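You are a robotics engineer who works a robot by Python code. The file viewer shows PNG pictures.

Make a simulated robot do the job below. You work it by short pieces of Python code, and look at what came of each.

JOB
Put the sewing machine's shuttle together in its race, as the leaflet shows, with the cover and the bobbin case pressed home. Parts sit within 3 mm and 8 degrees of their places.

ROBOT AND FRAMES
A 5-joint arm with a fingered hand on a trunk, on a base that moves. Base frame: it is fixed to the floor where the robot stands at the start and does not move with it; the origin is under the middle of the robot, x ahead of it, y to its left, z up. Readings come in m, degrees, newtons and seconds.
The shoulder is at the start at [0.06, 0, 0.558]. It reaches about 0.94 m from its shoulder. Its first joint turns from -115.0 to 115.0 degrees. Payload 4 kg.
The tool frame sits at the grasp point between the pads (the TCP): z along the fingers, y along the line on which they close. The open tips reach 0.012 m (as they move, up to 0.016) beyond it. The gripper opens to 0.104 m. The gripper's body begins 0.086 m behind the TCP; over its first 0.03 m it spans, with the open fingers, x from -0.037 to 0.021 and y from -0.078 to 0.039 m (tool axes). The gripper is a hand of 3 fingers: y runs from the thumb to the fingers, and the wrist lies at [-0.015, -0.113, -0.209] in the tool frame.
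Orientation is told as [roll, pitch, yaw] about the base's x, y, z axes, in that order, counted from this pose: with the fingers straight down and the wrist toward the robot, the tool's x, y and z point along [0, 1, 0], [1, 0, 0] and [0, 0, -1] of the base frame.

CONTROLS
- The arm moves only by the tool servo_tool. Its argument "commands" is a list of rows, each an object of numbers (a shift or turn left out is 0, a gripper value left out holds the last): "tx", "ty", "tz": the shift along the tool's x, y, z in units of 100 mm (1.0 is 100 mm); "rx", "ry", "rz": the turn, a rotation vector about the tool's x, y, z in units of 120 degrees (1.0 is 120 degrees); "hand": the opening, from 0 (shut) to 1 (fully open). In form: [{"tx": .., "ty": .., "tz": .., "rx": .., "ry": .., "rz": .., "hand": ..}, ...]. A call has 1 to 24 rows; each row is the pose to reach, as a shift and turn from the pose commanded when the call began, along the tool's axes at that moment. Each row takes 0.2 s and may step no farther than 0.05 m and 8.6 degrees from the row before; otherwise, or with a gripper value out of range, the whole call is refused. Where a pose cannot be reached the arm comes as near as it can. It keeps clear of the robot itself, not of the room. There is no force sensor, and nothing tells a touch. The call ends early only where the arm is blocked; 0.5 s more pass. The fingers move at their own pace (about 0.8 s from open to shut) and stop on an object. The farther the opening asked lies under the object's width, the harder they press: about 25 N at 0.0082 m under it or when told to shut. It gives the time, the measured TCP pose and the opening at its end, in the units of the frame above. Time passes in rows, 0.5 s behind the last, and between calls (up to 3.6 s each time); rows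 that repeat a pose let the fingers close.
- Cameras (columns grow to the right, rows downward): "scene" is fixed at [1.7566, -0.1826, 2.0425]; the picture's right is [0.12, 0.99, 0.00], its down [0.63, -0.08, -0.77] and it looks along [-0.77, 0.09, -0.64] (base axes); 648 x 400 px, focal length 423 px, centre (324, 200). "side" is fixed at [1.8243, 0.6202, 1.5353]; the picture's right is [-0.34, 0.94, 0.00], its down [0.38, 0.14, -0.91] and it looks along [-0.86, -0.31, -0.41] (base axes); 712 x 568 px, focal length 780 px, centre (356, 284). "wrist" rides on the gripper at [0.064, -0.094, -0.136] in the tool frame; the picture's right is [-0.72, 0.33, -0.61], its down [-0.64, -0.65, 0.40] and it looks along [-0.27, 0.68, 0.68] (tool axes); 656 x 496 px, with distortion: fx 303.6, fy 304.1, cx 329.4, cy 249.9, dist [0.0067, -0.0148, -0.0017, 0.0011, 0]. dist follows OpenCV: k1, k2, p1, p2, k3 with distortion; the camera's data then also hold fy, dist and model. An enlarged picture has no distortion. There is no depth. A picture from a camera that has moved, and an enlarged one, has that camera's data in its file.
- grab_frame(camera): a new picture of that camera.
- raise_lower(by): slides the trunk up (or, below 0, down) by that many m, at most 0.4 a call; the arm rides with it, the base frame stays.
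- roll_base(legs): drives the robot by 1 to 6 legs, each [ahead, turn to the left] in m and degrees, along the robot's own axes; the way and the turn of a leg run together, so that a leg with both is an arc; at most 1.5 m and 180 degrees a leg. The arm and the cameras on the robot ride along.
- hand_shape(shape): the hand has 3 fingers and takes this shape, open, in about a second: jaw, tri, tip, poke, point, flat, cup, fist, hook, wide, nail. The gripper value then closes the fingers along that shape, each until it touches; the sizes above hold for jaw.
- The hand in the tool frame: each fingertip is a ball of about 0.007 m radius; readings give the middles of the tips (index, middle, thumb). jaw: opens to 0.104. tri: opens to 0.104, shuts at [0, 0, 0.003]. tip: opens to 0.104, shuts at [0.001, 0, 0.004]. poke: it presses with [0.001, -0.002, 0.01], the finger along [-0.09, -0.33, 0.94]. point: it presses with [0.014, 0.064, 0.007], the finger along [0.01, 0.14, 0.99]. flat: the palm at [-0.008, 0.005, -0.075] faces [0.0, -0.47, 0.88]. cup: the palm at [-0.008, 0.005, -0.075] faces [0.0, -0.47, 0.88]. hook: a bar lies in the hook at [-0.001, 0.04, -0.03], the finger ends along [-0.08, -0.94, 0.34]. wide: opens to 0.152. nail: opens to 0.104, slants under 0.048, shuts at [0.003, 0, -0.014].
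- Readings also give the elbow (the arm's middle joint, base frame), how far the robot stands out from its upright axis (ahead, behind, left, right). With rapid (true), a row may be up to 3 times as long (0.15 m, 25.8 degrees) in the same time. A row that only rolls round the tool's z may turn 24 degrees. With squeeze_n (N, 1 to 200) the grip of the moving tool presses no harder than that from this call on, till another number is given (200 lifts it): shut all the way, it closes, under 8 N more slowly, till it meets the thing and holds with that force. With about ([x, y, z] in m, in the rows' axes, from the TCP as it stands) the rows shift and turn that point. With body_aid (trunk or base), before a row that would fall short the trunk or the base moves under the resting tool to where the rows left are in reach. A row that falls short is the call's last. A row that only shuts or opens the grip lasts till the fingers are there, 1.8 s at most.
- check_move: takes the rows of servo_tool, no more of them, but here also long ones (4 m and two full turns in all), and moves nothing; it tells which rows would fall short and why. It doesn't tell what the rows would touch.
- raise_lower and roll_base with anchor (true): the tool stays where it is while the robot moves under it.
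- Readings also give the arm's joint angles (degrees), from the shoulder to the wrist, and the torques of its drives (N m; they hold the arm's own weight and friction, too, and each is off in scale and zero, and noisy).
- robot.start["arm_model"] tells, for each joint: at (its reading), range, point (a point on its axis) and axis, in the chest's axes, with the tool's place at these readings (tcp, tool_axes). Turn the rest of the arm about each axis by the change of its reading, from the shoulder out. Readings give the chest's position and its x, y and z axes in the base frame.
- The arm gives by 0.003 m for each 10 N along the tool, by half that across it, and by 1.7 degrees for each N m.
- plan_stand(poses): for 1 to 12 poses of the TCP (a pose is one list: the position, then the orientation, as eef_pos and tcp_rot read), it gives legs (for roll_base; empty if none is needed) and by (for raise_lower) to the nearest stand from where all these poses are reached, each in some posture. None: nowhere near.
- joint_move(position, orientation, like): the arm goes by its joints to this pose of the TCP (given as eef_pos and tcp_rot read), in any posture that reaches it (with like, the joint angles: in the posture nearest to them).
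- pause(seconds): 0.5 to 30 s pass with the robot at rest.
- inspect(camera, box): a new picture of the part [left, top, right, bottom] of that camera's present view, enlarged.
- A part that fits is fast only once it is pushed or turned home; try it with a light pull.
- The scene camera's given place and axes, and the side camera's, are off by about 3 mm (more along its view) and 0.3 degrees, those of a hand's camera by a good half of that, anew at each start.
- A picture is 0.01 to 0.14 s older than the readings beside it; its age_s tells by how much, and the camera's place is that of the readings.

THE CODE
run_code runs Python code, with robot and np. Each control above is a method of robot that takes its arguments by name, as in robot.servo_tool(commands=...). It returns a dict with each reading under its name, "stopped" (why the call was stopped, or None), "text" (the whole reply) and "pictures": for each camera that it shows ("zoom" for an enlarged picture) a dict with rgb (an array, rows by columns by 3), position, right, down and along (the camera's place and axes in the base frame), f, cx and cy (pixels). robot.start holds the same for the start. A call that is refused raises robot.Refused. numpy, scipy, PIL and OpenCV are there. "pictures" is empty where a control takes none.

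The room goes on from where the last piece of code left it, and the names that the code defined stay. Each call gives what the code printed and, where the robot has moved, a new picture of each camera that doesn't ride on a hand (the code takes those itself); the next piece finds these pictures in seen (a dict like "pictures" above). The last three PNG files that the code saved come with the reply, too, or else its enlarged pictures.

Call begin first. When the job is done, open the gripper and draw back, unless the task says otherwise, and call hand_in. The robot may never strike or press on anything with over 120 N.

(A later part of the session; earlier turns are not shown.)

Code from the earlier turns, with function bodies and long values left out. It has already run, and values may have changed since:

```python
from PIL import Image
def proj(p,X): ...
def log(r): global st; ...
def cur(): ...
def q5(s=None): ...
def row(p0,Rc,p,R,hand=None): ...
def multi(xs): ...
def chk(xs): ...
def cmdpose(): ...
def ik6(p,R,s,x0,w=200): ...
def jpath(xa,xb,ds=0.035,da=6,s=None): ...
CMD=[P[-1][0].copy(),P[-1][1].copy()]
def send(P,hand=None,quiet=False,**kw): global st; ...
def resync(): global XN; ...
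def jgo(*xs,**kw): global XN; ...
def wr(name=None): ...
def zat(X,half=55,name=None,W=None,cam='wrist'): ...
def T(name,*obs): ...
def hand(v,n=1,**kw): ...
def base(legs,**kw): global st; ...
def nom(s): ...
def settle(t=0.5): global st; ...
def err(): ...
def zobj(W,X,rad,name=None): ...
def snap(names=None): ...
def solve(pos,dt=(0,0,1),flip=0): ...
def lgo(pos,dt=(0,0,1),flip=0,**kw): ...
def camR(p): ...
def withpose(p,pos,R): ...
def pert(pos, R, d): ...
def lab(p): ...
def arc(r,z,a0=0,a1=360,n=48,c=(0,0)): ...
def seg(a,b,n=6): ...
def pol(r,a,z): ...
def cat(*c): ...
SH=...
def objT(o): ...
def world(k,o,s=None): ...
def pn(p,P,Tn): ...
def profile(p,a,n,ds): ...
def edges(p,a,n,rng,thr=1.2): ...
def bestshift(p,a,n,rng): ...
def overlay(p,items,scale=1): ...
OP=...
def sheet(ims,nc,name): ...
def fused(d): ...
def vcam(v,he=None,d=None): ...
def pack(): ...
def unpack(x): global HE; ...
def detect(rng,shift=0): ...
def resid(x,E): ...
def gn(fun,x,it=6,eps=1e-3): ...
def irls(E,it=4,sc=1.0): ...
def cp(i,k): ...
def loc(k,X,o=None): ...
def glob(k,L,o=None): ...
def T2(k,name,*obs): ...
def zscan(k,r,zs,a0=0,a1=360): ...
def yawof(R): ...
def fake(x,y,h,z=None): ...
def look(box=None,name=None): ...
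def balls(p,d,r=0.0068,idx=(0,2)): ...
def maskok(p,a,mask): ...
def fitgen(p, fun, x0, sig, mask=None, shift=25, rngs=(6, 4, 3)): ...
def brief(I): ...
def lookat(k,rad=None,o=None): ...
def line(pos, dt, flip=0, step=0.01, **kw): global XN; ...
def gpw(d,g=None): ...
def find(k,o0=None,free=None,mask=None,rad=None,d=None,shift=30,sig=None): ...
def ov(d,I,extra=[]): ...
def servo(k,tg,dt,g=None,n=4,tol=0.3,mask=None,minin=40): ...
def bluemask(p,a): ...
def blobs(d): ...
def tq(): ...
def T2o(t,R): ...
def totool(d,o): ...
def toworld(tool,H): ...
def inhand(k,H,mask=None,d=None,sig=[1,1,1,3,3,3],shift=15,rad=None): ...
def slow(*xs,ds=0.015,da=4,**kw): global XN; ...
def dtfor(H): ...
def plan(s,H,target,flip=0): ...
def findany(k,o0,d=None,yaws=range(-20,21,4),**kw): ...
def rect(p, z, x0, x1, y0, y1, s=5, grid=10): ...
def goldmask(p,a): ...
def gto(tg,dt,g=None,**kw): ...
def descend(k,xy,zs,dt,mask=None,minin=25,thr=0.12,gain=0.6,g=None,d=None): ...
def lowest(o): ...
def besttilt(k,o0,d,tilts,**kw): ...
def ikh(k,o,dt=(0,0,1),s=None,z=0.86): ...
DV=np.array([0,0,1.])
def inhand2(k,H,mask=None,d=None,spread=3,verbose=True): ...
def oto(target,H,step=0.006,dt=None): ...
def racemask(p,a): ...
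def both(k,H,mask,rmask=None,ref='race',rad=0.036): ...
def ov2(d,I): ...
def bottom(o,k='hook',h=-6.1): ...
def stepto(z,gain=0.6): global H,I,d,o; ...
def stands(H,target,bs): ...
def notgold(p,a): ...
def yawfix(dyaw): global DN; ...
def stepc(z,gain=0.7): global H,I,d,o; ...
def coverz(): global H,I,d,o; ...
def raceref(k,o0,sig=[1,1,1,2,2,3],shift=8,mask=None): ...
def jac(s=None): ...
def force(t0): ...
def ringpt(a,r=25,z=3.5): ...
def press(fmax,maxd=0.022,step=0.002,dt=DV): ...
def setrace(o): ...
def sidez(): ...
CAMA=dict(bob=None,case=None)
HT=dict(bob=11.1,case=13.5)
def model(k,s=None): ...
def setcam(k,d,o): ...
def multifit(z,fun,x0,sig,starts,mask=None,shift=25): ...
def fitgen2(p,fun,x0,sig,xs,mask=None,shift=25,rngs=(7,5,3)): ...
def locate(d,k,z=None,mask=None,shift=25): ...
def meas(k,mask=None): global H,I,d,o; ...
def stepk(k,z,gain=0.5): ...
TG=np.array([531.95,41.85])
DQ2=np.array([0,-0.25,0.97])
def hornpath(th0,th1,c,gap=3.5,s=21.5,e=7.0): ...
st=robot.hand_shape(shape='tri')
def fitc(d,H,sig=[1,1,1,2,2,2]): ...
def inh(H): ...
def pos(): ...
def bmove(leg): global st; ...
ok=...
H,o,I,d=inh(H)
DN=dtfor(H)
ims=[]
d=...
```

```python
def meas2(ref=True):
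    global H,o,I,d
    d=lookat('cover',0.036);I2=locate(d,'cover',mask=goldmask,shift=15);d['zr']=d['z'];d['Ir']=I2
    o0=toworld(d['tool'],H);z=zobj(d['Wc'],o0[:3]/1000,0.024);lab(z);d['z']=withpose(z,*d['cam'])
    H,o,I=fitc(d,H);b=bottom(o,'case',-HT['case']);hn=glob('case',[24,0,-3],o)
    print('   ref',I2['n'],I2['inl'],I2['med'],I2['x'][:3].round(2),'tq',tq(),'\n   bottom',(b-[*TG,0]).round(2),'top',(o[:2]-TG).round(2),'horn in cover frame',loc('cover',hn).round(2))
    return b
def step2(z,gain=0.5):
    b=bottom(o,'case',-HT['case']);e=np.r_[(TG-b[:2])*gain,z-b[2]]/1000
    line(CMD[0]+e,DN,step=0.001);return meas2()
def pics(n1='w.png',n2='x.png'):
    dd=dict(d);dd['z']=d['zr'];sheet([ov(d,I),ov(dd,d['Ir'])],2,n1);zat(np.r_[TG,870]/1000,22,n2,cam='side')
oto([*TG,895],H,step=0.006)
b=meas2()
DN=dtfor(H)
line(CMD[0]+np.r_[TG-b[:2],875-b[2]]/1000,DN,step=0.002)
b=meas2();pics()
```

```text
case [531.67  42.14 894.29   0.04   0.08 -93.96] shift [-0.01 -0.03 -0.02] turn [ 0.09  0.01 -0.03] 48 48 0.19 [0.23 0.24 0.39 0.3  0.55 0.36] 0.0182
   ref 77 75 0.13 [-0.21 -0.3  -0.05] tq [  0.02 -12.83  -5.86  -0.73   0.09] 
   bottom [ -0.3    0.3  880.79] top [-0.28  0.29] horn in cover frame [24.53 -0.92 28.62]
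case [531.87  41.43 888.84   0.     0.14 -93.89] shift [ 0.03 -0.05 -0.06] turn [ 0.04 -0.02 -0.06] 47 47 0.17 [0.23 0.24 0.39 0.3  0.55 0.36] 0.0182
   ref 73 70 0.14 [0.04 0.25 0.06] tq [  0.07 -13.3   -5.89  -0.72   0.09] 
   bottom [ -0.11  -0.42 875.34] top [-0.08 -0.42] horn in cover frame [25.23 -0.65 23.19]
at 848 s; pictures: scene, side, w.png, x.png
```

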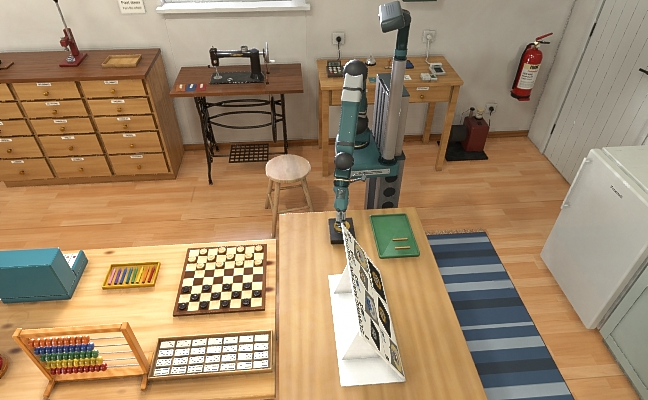

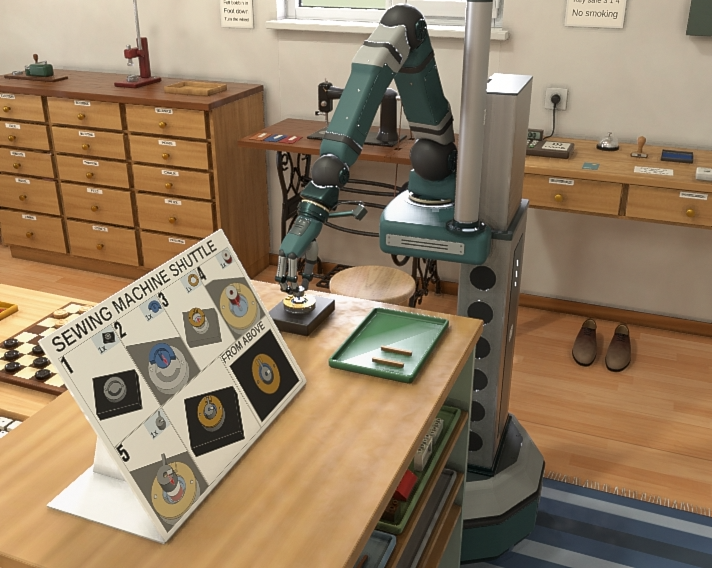

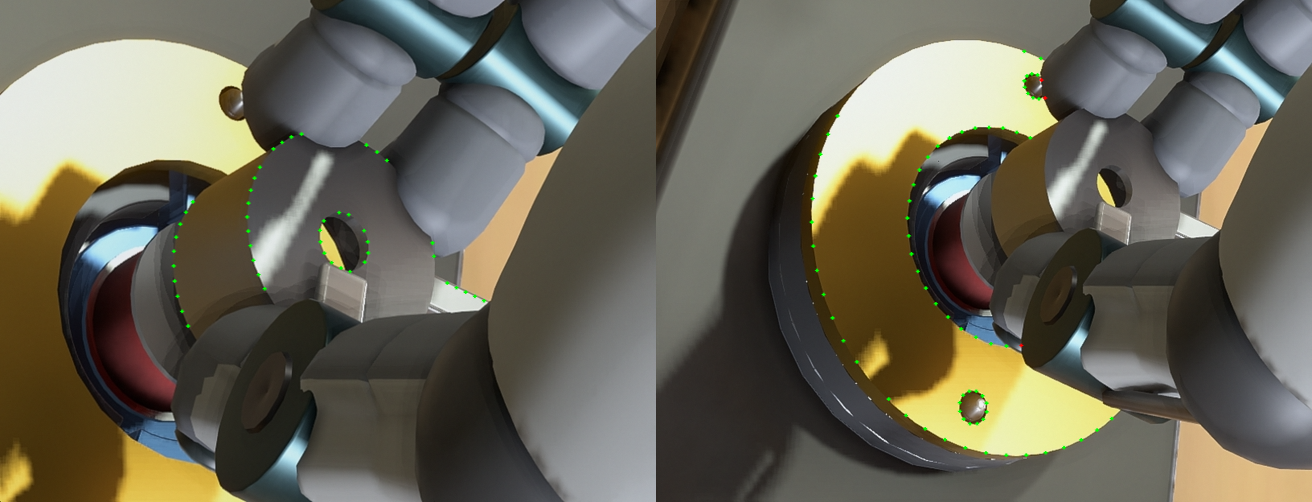

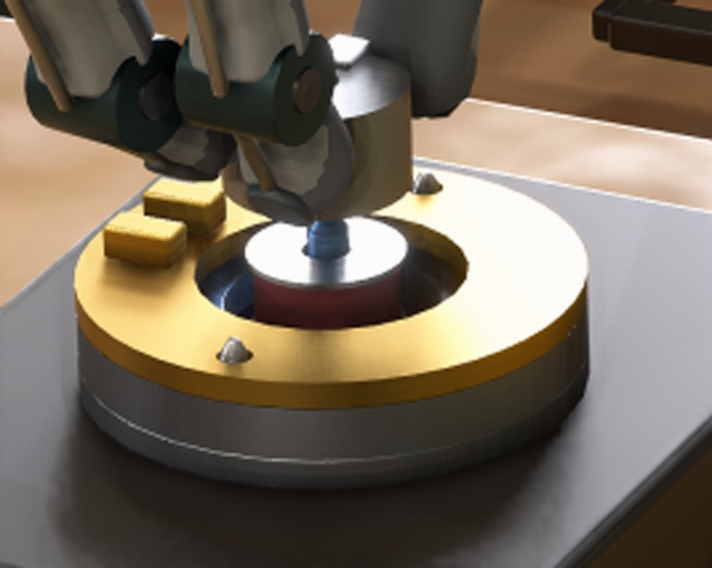

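```python
yawfix(1.0)
b=bottom(o,'case',-13.5)
tgt=np.r_[TG+[-0.2,0.5],869.5+13.5]
e=(np.r_[tgt[:2]-b[:2],869.5-b[2]])/1000
line(CMD[0]+e,DN,step=0.001);b=meas2()
def sideprof(name='x.png'):
    z=zat(np.r_[TG,868]/1000,22,None,cam='side');im=np.asarray(z['rgb']).copy()
    th=np.radians(np.arange(0,360,5));c=np.c_[np.cos(th),np.sin(th),0*th]
    B=proj(z,(OP['bob'][:3]+10.1*c)/1000);C=proj(z,glob('case',11.9*c+[0,0,-13.5],o));T=proj(z,glob('case',11.9*c,o));V=proj(z,(OP['cover'][:3]+SH['cover'][0]*c)/1000)
    print('model bob',B[:,0].min().round(1),B[:,0].max().round(1),B[B[:,0].argmax(),1].round(0),'case bottom',C[:,0].min().round(1),C[:,0].max().round(1),C[C[:,0].argmax(),1].round(0),'top',T[:,0].min().round(1),T[:,0].max().round(1),T[T[:,0].argmax(),1].round(0),'cover',V[:,0].min().round(1),V[:,0].max().round(1),V[V[:,0].argmax(),1].round(0))
    Image.fromarray(im[60:360,180:480]).resize((1200,1200),Image.BICUBIC).save(name);return z
z=sideprof();print(SH['cover'])
g=np.asarray(z['rgb']).astype(float)
def edgex(y,x0,x1,h=4):
    p=g[y-h:y+h+1,x0:x1].mean(0);dd=np.linalg.norm(np.gradient(p,axis=0),axis=1);k=dd.argmax();w=dd[max(0,k-3):k+4]**2;return round(x0+(np.arange(max(0,k-3),max(0,k-3)+len(w))*w).sum()/w.sum(),1),round(dd[k],1)
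for y in [150,170,190,210,225]:print(y,edgex(y,395,435),edgex(y,210,245))
for y in [250,255,280,290,300]:print(y,edgex(y,390,420),edgex(y,235,265))
print(edgex(275,60,95),edgex(275,570,605))
```

```text
case [532.2   42.98 883.52  -0.7    0.36 -92.89] shift [0.   0.04 0.03] turn [ 0.12 -0.12 -0.06] 51 50 0.2 [0.22 0.24 0.38 0.3  0.54 0.35] 0.0182
   ref 65 65 0.13 [-0.15  0.2   0.24] tq [  0.   -13.1   -5.82  -0.71   0.08] 
   bottom [  0.16   0.96 870.03] top [0.25 1.13] horn in cover frame [23.7  -0.   18.17]
model bob 283.5 445.2 304.0 case bottom 274.9 465.8 273.0 top 272.5 464.0 175.0 cover 113.3 625.8 327.0
[32.0148 17.0811 26.5225  2.2264]
150 (np.float64(422.8), np.float64(60.9)) (np.float64(220.8), np.float64(2.1))
170 (np.float64(423.5), np.float64(10.1)) (np.float64(219.8), np.float64(8.7))
190 (np.float64(423.3), np.float64(94.9)) (np.float64(239.0), np.float64(6.8))
210 (np.float64(423.8), np.float64(51.7)) (np.float64(233.8), np.float64(65.6))
225 (np.float64(407.9), np.float64(16.8)) (np.float64(243.2), np.float64(18.7))
250 (np.float64(399.4), np.float64(21.0)) (np.float64(250.6), np.float64(35.7))
255 (np.float64(399.5), np.float64(15.5)) (np.float64(253.7), np.float64(23.3))
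280 (np.float64(404.5), np.float64(4.3)) (np.float64(253.2), np.float64(10.1))
290 (np.float64(401.9), np.float64(4.2)) (np.float64(253.3), np.float64(9.1))
300 (np.float64(401.2), np.float64(15.3)) (np.float64(236.3), np.float64(26.3))
(np.float64(76.3), np.float64(38.7)) (np.float64(586.9), np.float64(60.9))
at 850 s; pictures: scene, side, x.png
```

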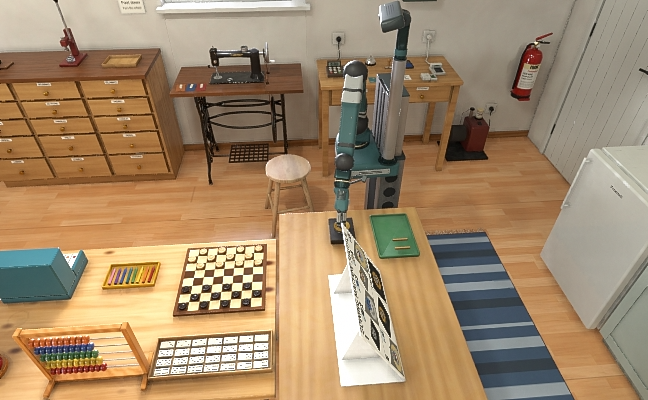

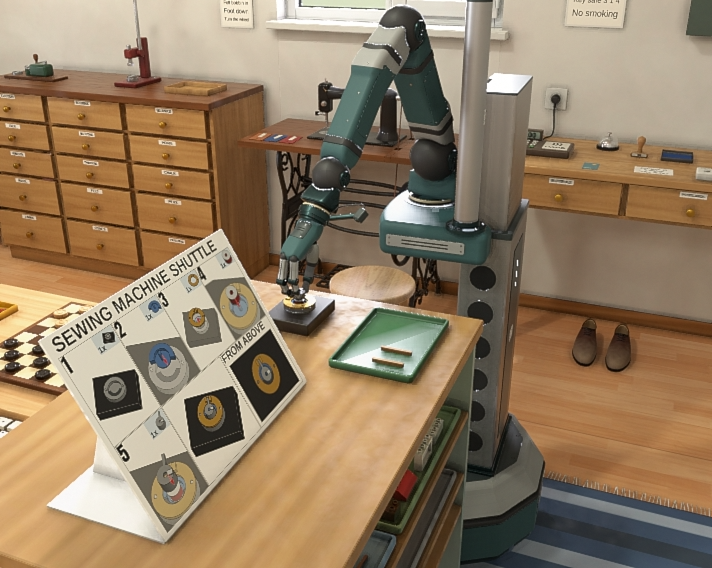

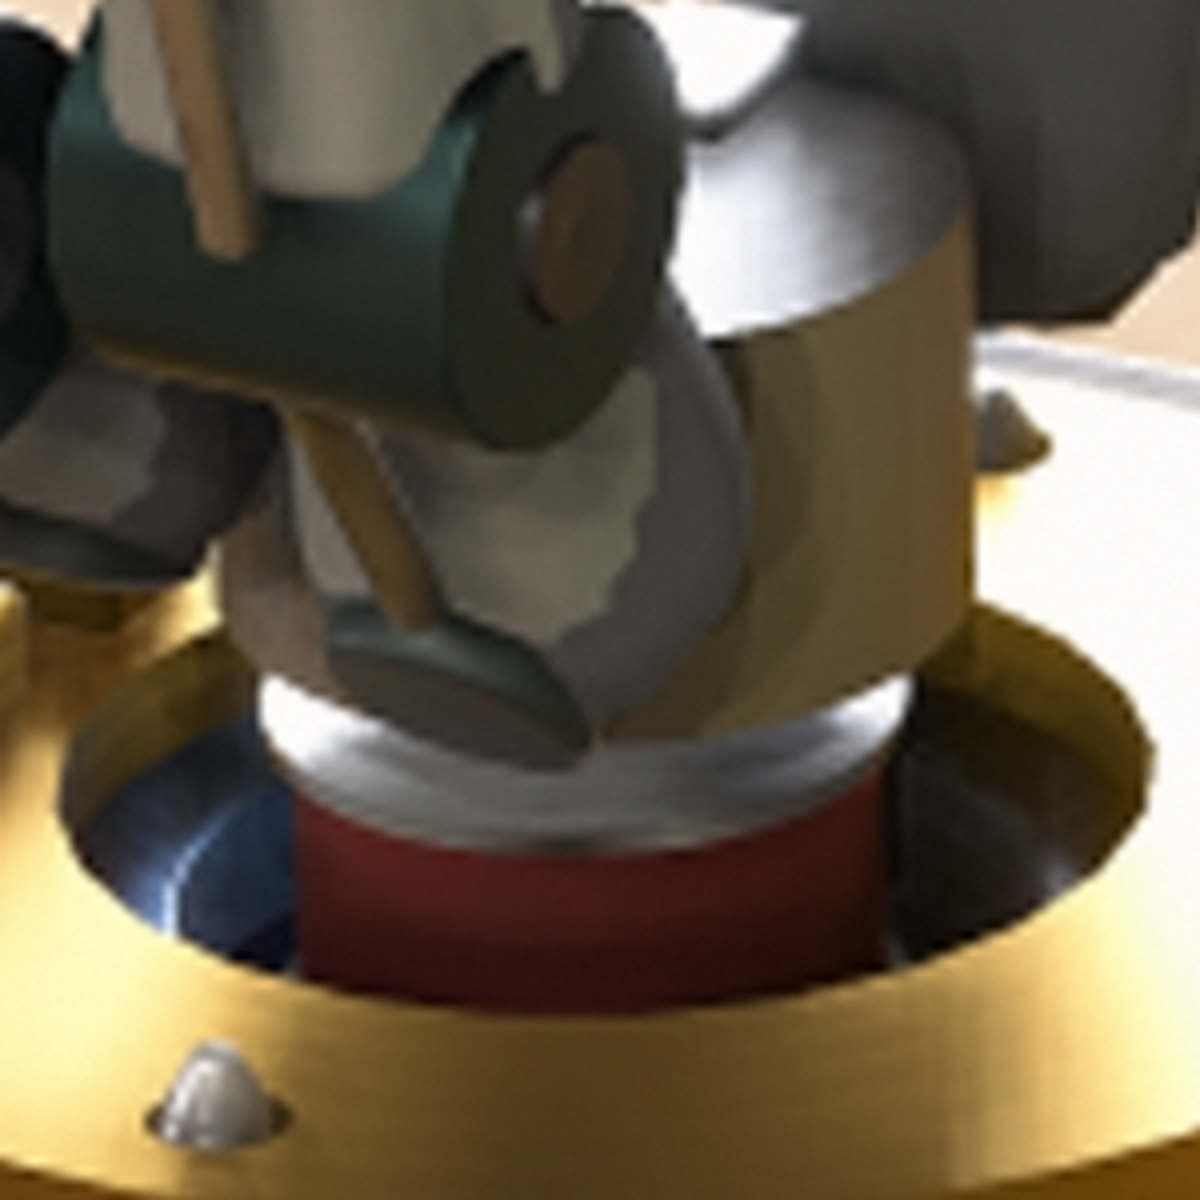

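```python
BIAS=np.array([0.29,-0.38,-0.57])
def tb(): return bottom(o,'case',-13.5)+BIAS-[*TG,0]
def step3(z,gain=0.5):
    b=tb();e=np.r_[-b[:2]*gain,z-b[2]]/1000
    line(CMD[0]+e,DN,step=0.001);meas2();print('   TRUE',tb().round(2));return tb()
t0=tq()
b=step3(866.8,0.7)
for i in range(4):
    if np.linalg.norm(b[:2])<0.4:break
    b=step3(866.5,0.5)
if np.linalg.norm(b[:2])<0.45:
    b=step3(864.3,0.3)
pics()
```

```text
case [531.59  42.05 879.12  -0.73   0.37 -92.97] shift [ 0.04 -0.06 -0.09] turn [0.02 0.07 0.03] 50 50 0.19 [0.22 0.24 0.38 0.3  0.55 0.36] 0.0182
   ref 60 60 0.13 [-0.18 -0.37  0.13] tq [  0.04 -13.09  -5.71  -0.71   0.08] 
   bottom [ -0.44   0.02 865.62] top [-0.36  0.2 ] horn in cover frame [24.67 -0.59 13.78]
   TRUE [ -0.15  -0.36 865.05]
case [531.57  42.09 879.15  -0.72   0.37 -92.96] shift [ 0.01 -0.02 -0.03] turn [-0.    0.02 -0.01] 50 50 0.18 [0.22 0.24 0.38 0.31 0.55 0.36] 0.0182
   ref 60 60 0.14 [-0.2  -0.37  0.11] tq [  0.05 -13.04  -5.76  -0.7    0.08] 
   bottom [ -0.46   0.07 865.65] top [-0.38  0.24] horn in cover frame [24.62 -0.61 13.81]
   TRUE [ -0.17  -0.31 865.08]
at 852 s; pictures: scene, side, w.png, x.png
```

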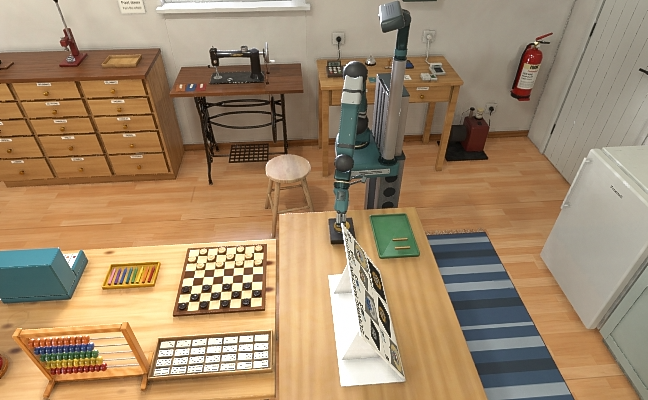

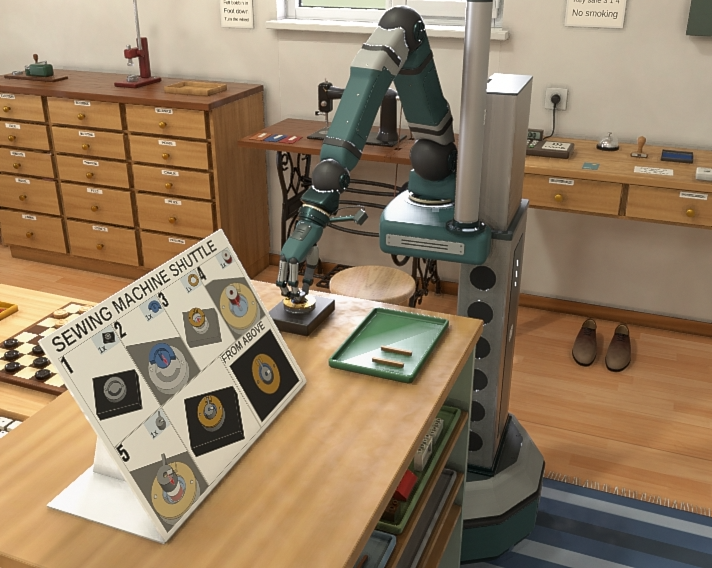

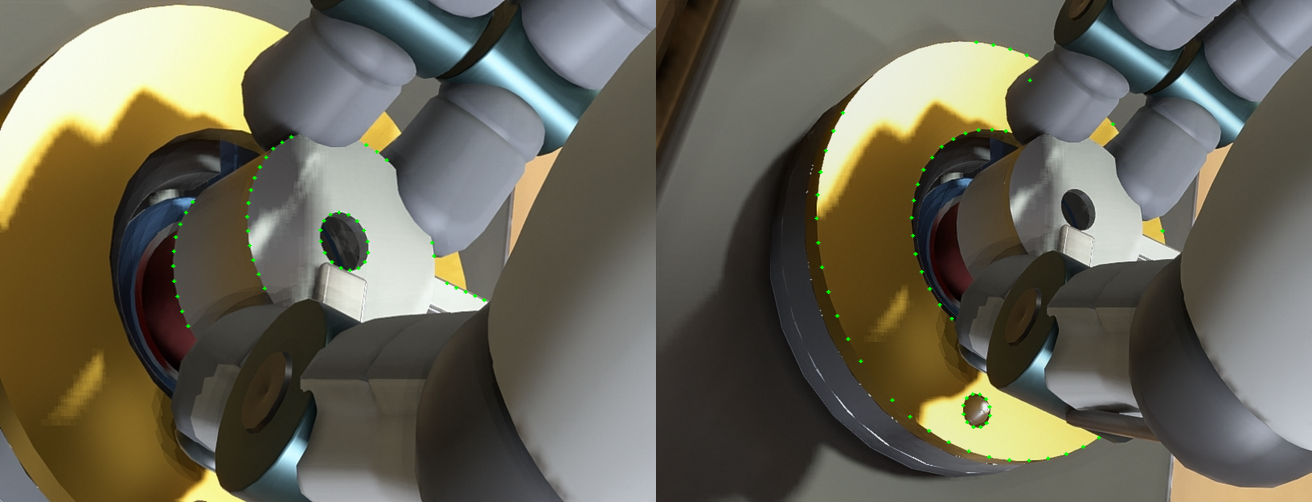

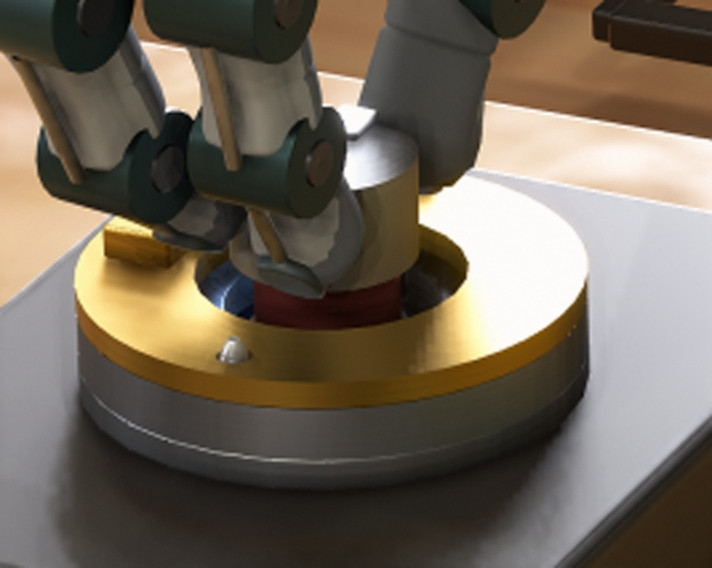

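```python
for i in range(3):
    bb=tb()
    line(CMD[0]+np.r_[-bb[:2]*0.4,-1.2]/1000,DN,step=0.001);meas2();b=tb();print('   TRUE',b.round(2))
    if abs(tq()[3]+0.71)>0.13 or b[2]<861.8:break
pics()
```

```text
case [531.84  43.05 877.94  -0.51   0.15 -92.86] shift [ 0. -0. -0.] turn [-0.12  0.12  0.01] 50 50 0.17 [0.22 0.24 0.38 0.32 0.56 0.35] 0.0182
   ref 59 58 0.14 [0.26 1.14 0.57] tq [  0.04 -13.24  -5.71  -0.69   0.08] 
   bottom [ -0.14   1.08 864.44] top [-0.11  1.2 ] horn in cover frame [23.64 -0.34 12.51]
   TRUE [  0.15   0.7  863.87]
case [531.02  43.13 876.75  -0.5    0.2  -92.98] shift [ 0.   -0.01 -0.01] turn [ 0.02 -0.03  0.06] 50 49 0.18 [0.22 0.24 0.38 0.31 0.55 0.35] 0.0182
   ref 57 56 0.14 [0.48 0.35 0.55] tq [ -0.03 -13.08  -5.74  -0.7    0.08] 
   bottom [ -0.98   1.16 863.25] top [-0.93  1.28] horn in cover frame [23.61 -1.22 11.31]
   TRUE [ -0.69   0.78 862.68]
case [531.27  42.08 875.35  -0.57   0.2  -93.05] shift [ 0.02 -0.04 -0.  ] turn [-0.03  0.02  0.  ] 50 49 0.21 [0.23 0.24 0.39 0.3  0.55 0.36] 0.0182
   ref 55 54 0.14 [ 0.42  0.23 -0.07] tq [  0.11 -13.23  -5.6   -0.69   0.08] 
   bottom [ -0.72   0.09 861.85] top [-0.68  0.23] horn in cover frame [24.65 -0.93  9.94]
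   TRUE [ -0.43  -0.29 861.28]
at 855 s; pictures: scene, side, w.png, x.png
```

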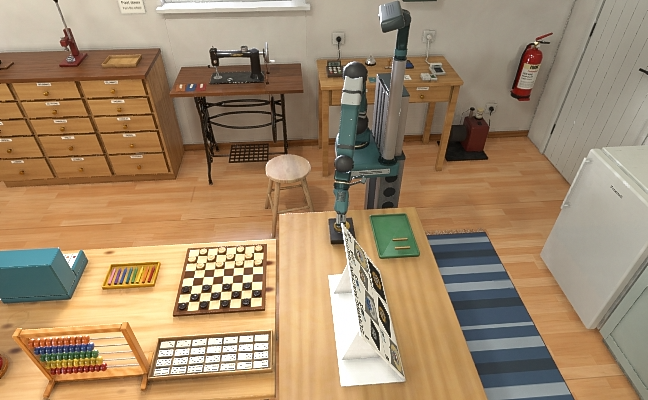

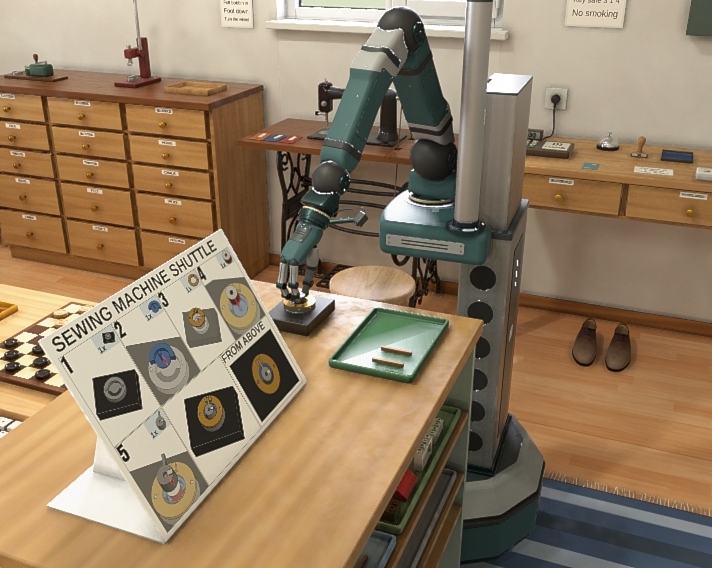

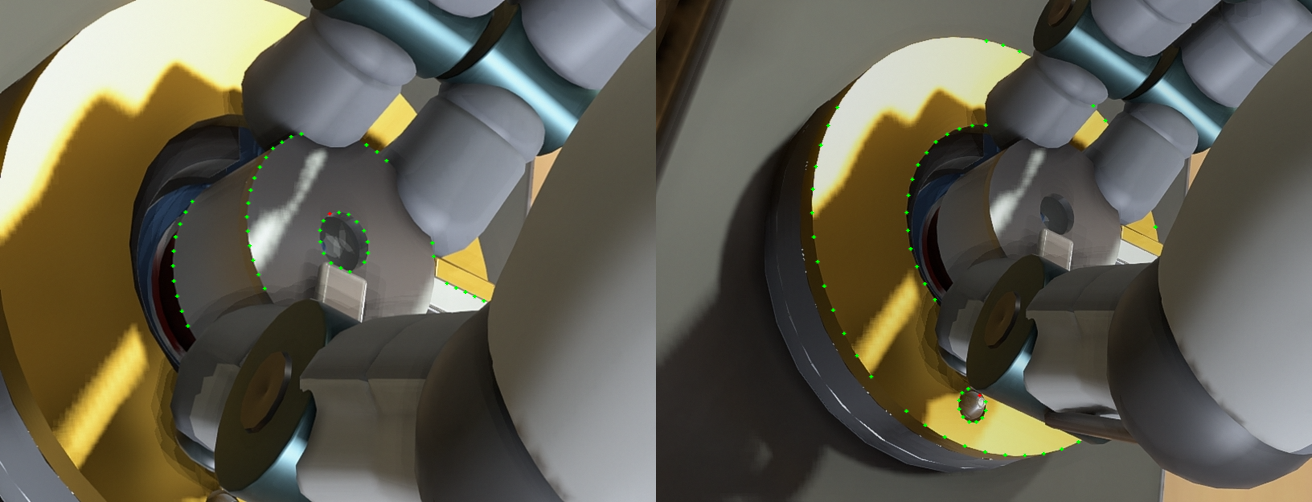

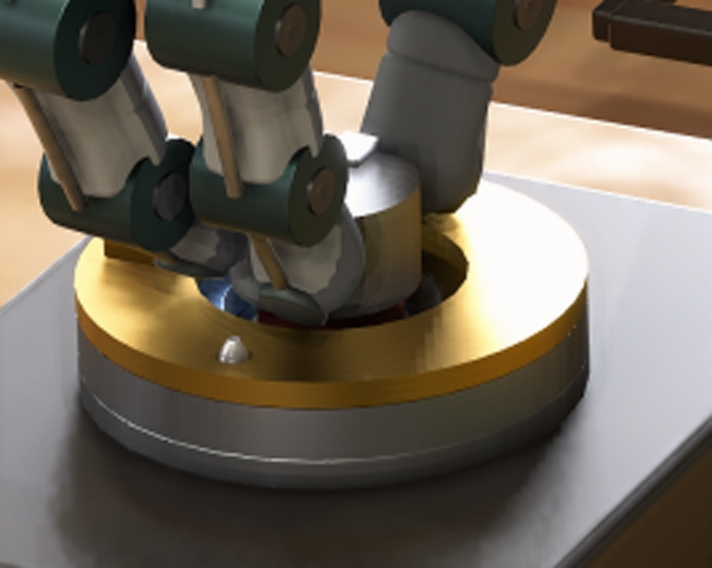

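```python
line(CMD[0]+np.r_[0.5,0.1,0]/1000,DN,step=0.001);meas2();print('   TRUE',tb().round(2))
hand(0.228,3);print(st['opening'],st['fingertips'],tq())
z=zat(np.r_[TG,868]/1000,22,'x.png',cam='side')
d=lookat('cover',0.036);Image.fromarray(d['z']['rgb']).save('w.png')
```

```text
case [532.53  42.16 875.22  -1.13   0.05 -94.35] shift [ 0.27 -0.04  0.11] turn [-0.29 -0.54  1.31] 50 49 0.19 [0.23 0.24 0.38 0.3  0.55 0.38] 0.0182
   ref 58 58 0.15 [-0.26 -0.11  0.32] tq [ -0.09 -12.95  -5.39  -0.61   0.09] 
   bottom [  0.56   0.04 861.72] top [0.58 0.31] horn in cover frame [24.52 -0.23 10.04]
   TRUE [  0.85  -0.34 861.15]
0.0227 [[0.0083, 0.0179, 0.0041], [-0.0086, 0.0167, 0.0029], [0.0009, -0.0195, 0.0035]] [  0.08 -12.92  -5.32  -0.58   0.07]
at 858 s; pictures: scene, side, x.png, w.png
```

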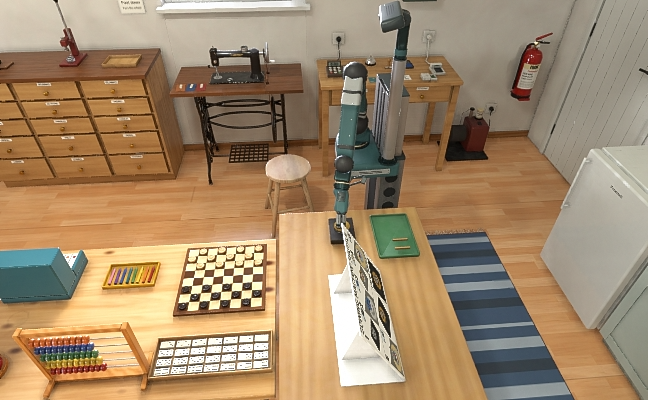

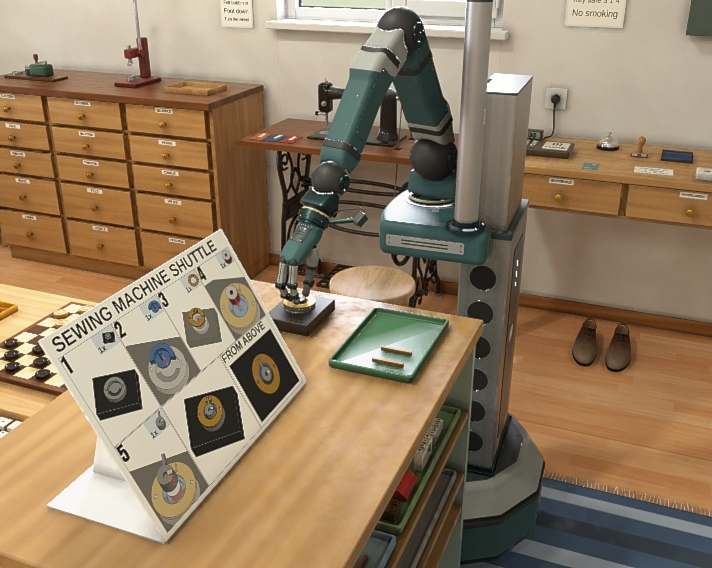

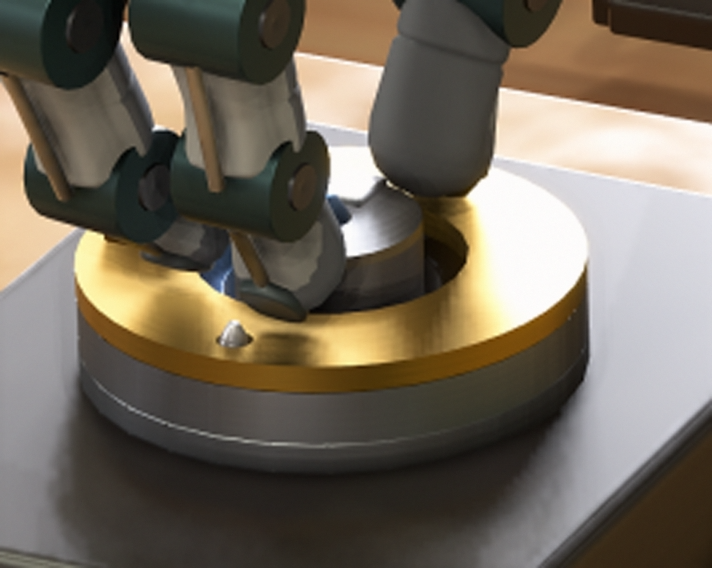

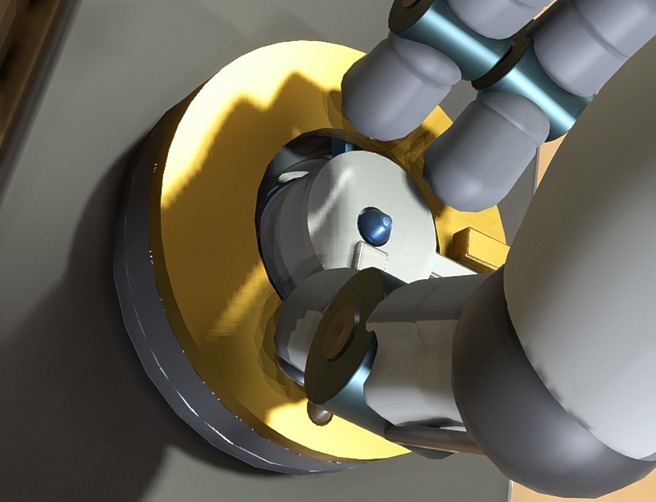

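```python
line(CMD[0]+[0,0,0.006],DN,step=0.002)
line(CMD[0]+[0,0,0.018],DN,step=0.005)
hand(0.7,3,squeeze_n=200)
def survey(offs,o0,name='w.png',dt=None):
    dt=DV if dt is None else dt
    res=[];ims=[]
    for off in offs:
        line(np.array([0.532,0.042,0.905])+np.array(off),dt,step=0.012)
        d=lookat('cover',0.036);I2=locate(d,'cover',mask=goldmask,shift=15)
        z=zobj(d['Wc'],np.r_[TG,866]/1000,0.027);lab(z);d['z']=withpose(z,*d['cam']);setcam('case',d,o0);CAMA['case']=None
        o,I,d=find('case',o0,d=d,sig=[1,1,0.01,.01,.01,3],shift=12)
        ray=o[:3]/1000-d['cam'][0];ray/=-ray[2]
        print(off,I2['n'],I2['inl'],I2['med'],I2['x'][:3].round(2),o.round(2),I['n'],I['inl'],I['med'],ray.round(2));res.append((o[:2],ray[:2],o[5]));ims.append(ov(d,I))
    sheet(ims,2,name)
    A=np.vstack([np.c_[np.eye(2),r[1]] for r in res]);bb=np.concatenate([r[0] for r in res]);s=np.linalg.lstsq(A,bb,rcond=None)[0]
    out=np.r_[s[:2],o0[2]+s[2],0,0,np.mean([r[2] for r in res])];print('RESULT',out.round(2),(A@s-bb).round(2));return out
OFFS=[(0,0,0),(0.01,-0.05,0),(0.06,-0.075,0),(-0.05,0.0,0)]
oc=survey(OFFS,np.r_[TG,867.6,0,0,-93.5])
z=zat(np.r_[TG,864]/1000,22,'x.png',cam='side')
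```

```text
(0, 0, 0) 102 102 0.14 [ 0.14 -0.15 -0.33] [532.28  42.15 867.6   -0.    -0.   -94.94] 79 77 0.13 [ 0.41 -0.52 -1.  ]
(0.01, -0.05, 0) 108 108 0.15 [ 0.64  0.5  -0.88] [532.28  42.15 867.6   -0.    -0.   -93.09] 76 75 0.1 [ 0.31 -0.26 -1.  ]
(0.06, -0.075, 0) 112 112 0.14 [-0.07 -0.35  0.19] [532.26  42.16 867.6    0.     0.   -94.73] 78 73 0.2 [ 0.02 -0.12 -1.  ]
(-0.05, 0.0, 0) 115 112 0.16 [0.13 0.6  0.15] [532.32  42.16 867.6    0.     0.   -94.6 ] 80 79 0.13 [ 0.69 -0.54 -1.  ]
RESULT [532.26  42.18 867.66   0.     0.   -94.34] [ 0.   -0.    0.    0.01  0.01  0.01 -0.01 -0.02]
at 870 s; pictures: scene, side, w.png, x.png
```

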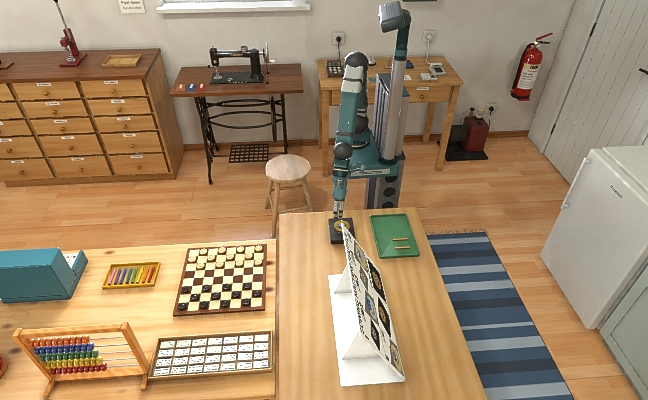

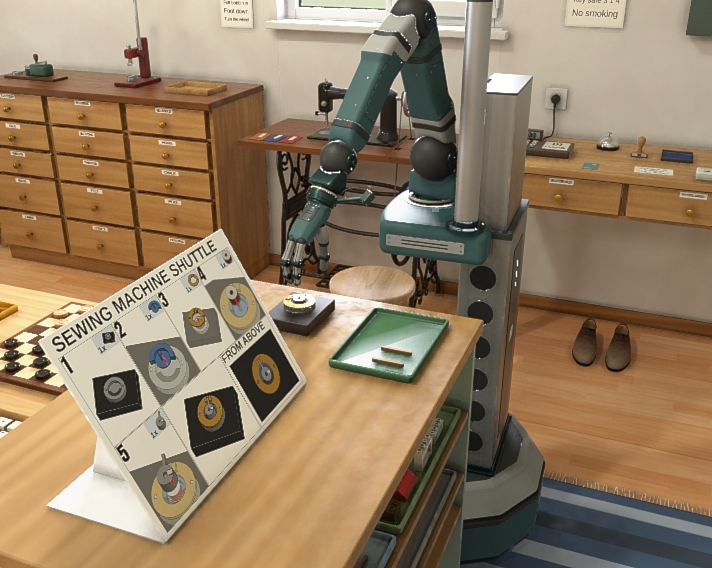

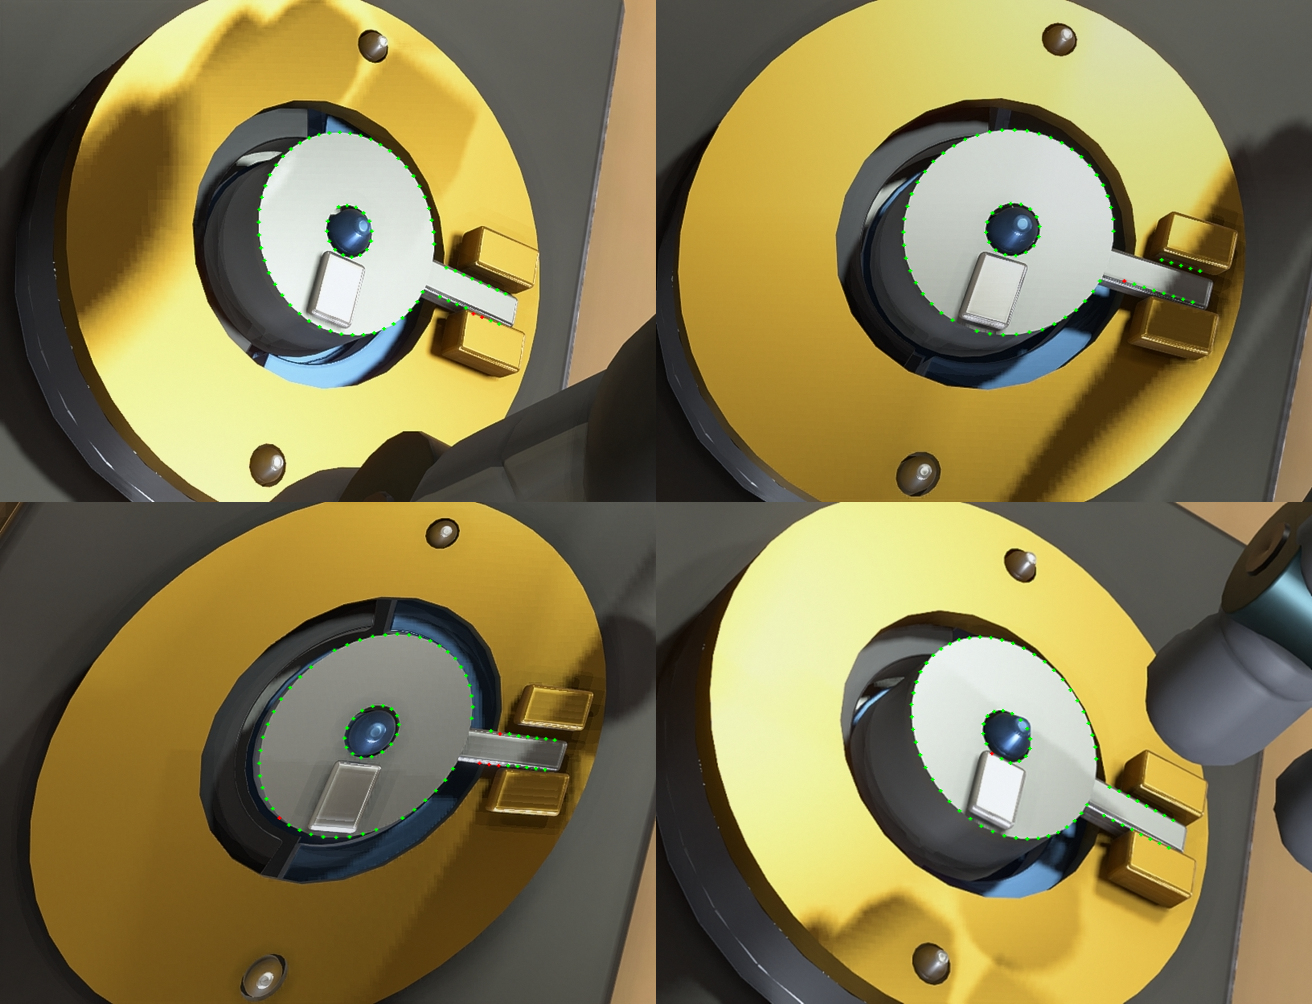

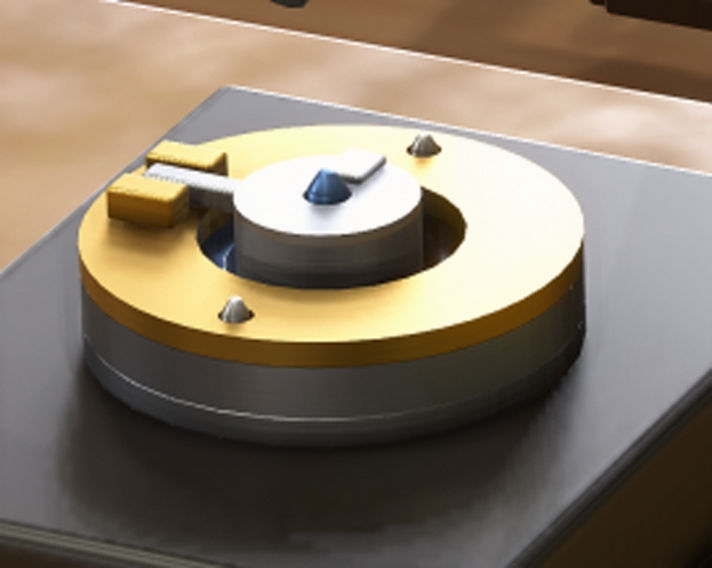

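```python
OP['case']=oc.copy();OP['case'][5]=-94.7
line([0.525,0.045,0.915],DV,step=0.01)
st=robot.hand_shape(shape='poke');hand(0,4);print(st['fingertips'],st['opening'])
GP=np.array([0.002,0.0005,0.003])
PX=glob('case',[-8,0,0])[:2]*1000;print(PX)
gto([*PX,890],DQ2,step=0.006)
d=lookat('cover');I=locate(d,'cover',mask=goldmask);print((gpw(d)*1000).round(2),I['n'],I['inl'],I['med'],I['x'].round(1),tq())
d,I=descend('cover',PX,[882,878],DQ2,mask=goldmask,d=d)
Image.fromarray(ov(d,I)).save('w.png')
z=zat(np.r_[TG,868]/1000,22,'x.png',cam='side')
```

```text
[[0.002, 0.0008, 0.0029], [-0.0087, -0.0035, -0.0475], [0.0065, -0.0034, -0.0409]] 0.0
[532.9178  50.1512]
[532.88  50.7  889.65] 99 97 0.14 [-0.1  0.5  0.1 -0.   0.   0. ] [  0.04 -12.2   -5.34  -0.77   0.09]
882 [532.89  49.99 882.56] 92 90 0.14 [  0.11 -12.35  -5.12  -0.83   0.09]
878 [532.31  49.96 877.73] 88 85 0.15 [  0.02 -12.04  -5.12  -0.81   0.1 ]
at 878 s; pictures: scene, side, w.png, x.png
```

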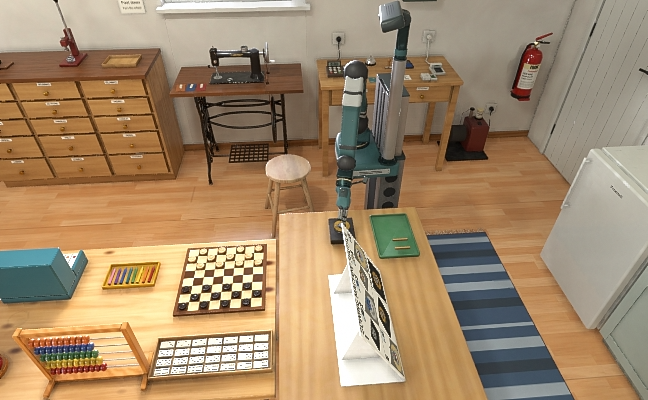

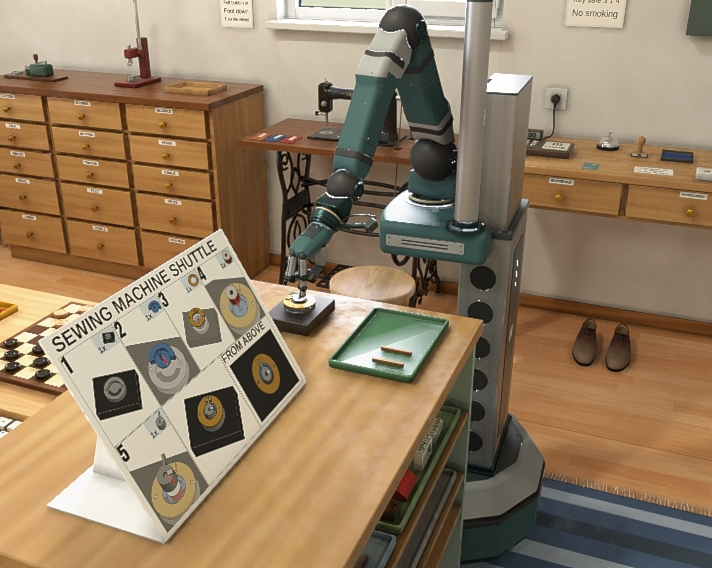

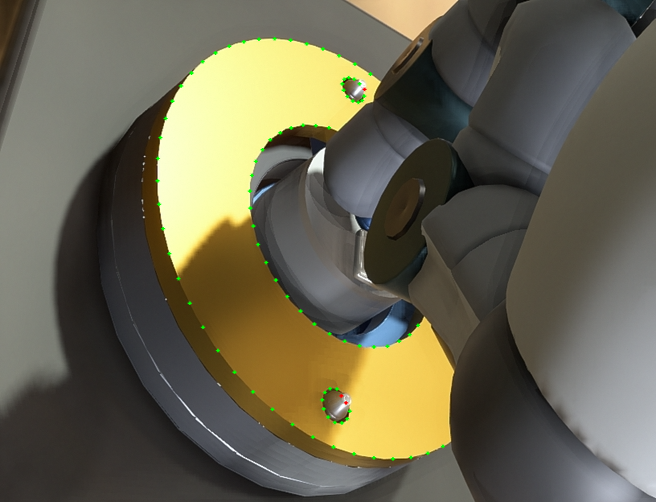

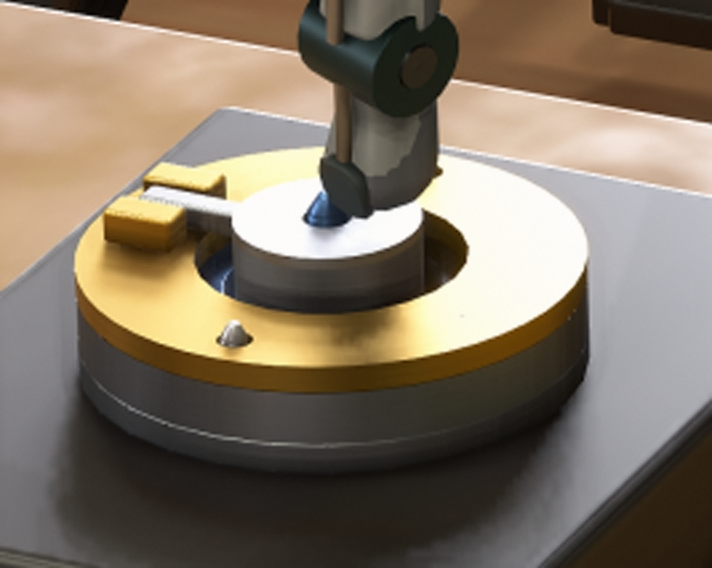

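```python
line(CMD[0]+[0.0004,0.0002,0],DQ2)
t0,p0=press(20,maxd=0.022,step=0.0015,dt=DQ2)
settle(1.0);print(force(t0).round(1))
z=zat(np.r_[TG,868]/1000,22,'x.png',cam='side')
d=lookat('cover');Image.fromarray(d['z']['rgb']).save('w.png')
line(p0+[0,0,0.006],DQ2,step=0.002);print(force(t0).round(1))
z=zat(np.r_[TG,868]/1000,22,'y.png',cam='side')
```

```text
1.5 -0.3 [-1.2  0.2  0.9] [0.002, 0.0008, 0.0029]
3.0 2.5 [-0.6  0.2  0.5] [0.002, 0.0008, 0.0029]
4.5 2.6 [1.9 0.4 1.1] [0.002, 0.0008, 0.0029]
6.0 3.0 [-0.4 -0.2  7.8] [0.0021, 0.0005, 0.0031]
7.5 3.0 [ 1.5 -1.2  9.4] [0.0021, 0.0005, 0.0031]
9.0 2.7 [ 0.   0.7 12.6] [0.0026, 0.0008, 0.0031]
10.5 2.8 [-2.3 -1.9 18.3] [0.0017, -0.0005, 0.0034]
12.0 4.5 [ 0.6 -2.3 17.9] [0.0022, -0.0015, 0.002]
13.5 4.5 [ 0.5 -1.7 22.3] [0.0022, -0.0015, 0.002]
[ 0.7 -2.2 20.8]
[-0.5  0.4  0.6]
at 887 s; pictures: scene, side, x.png, w.png, y.png
```

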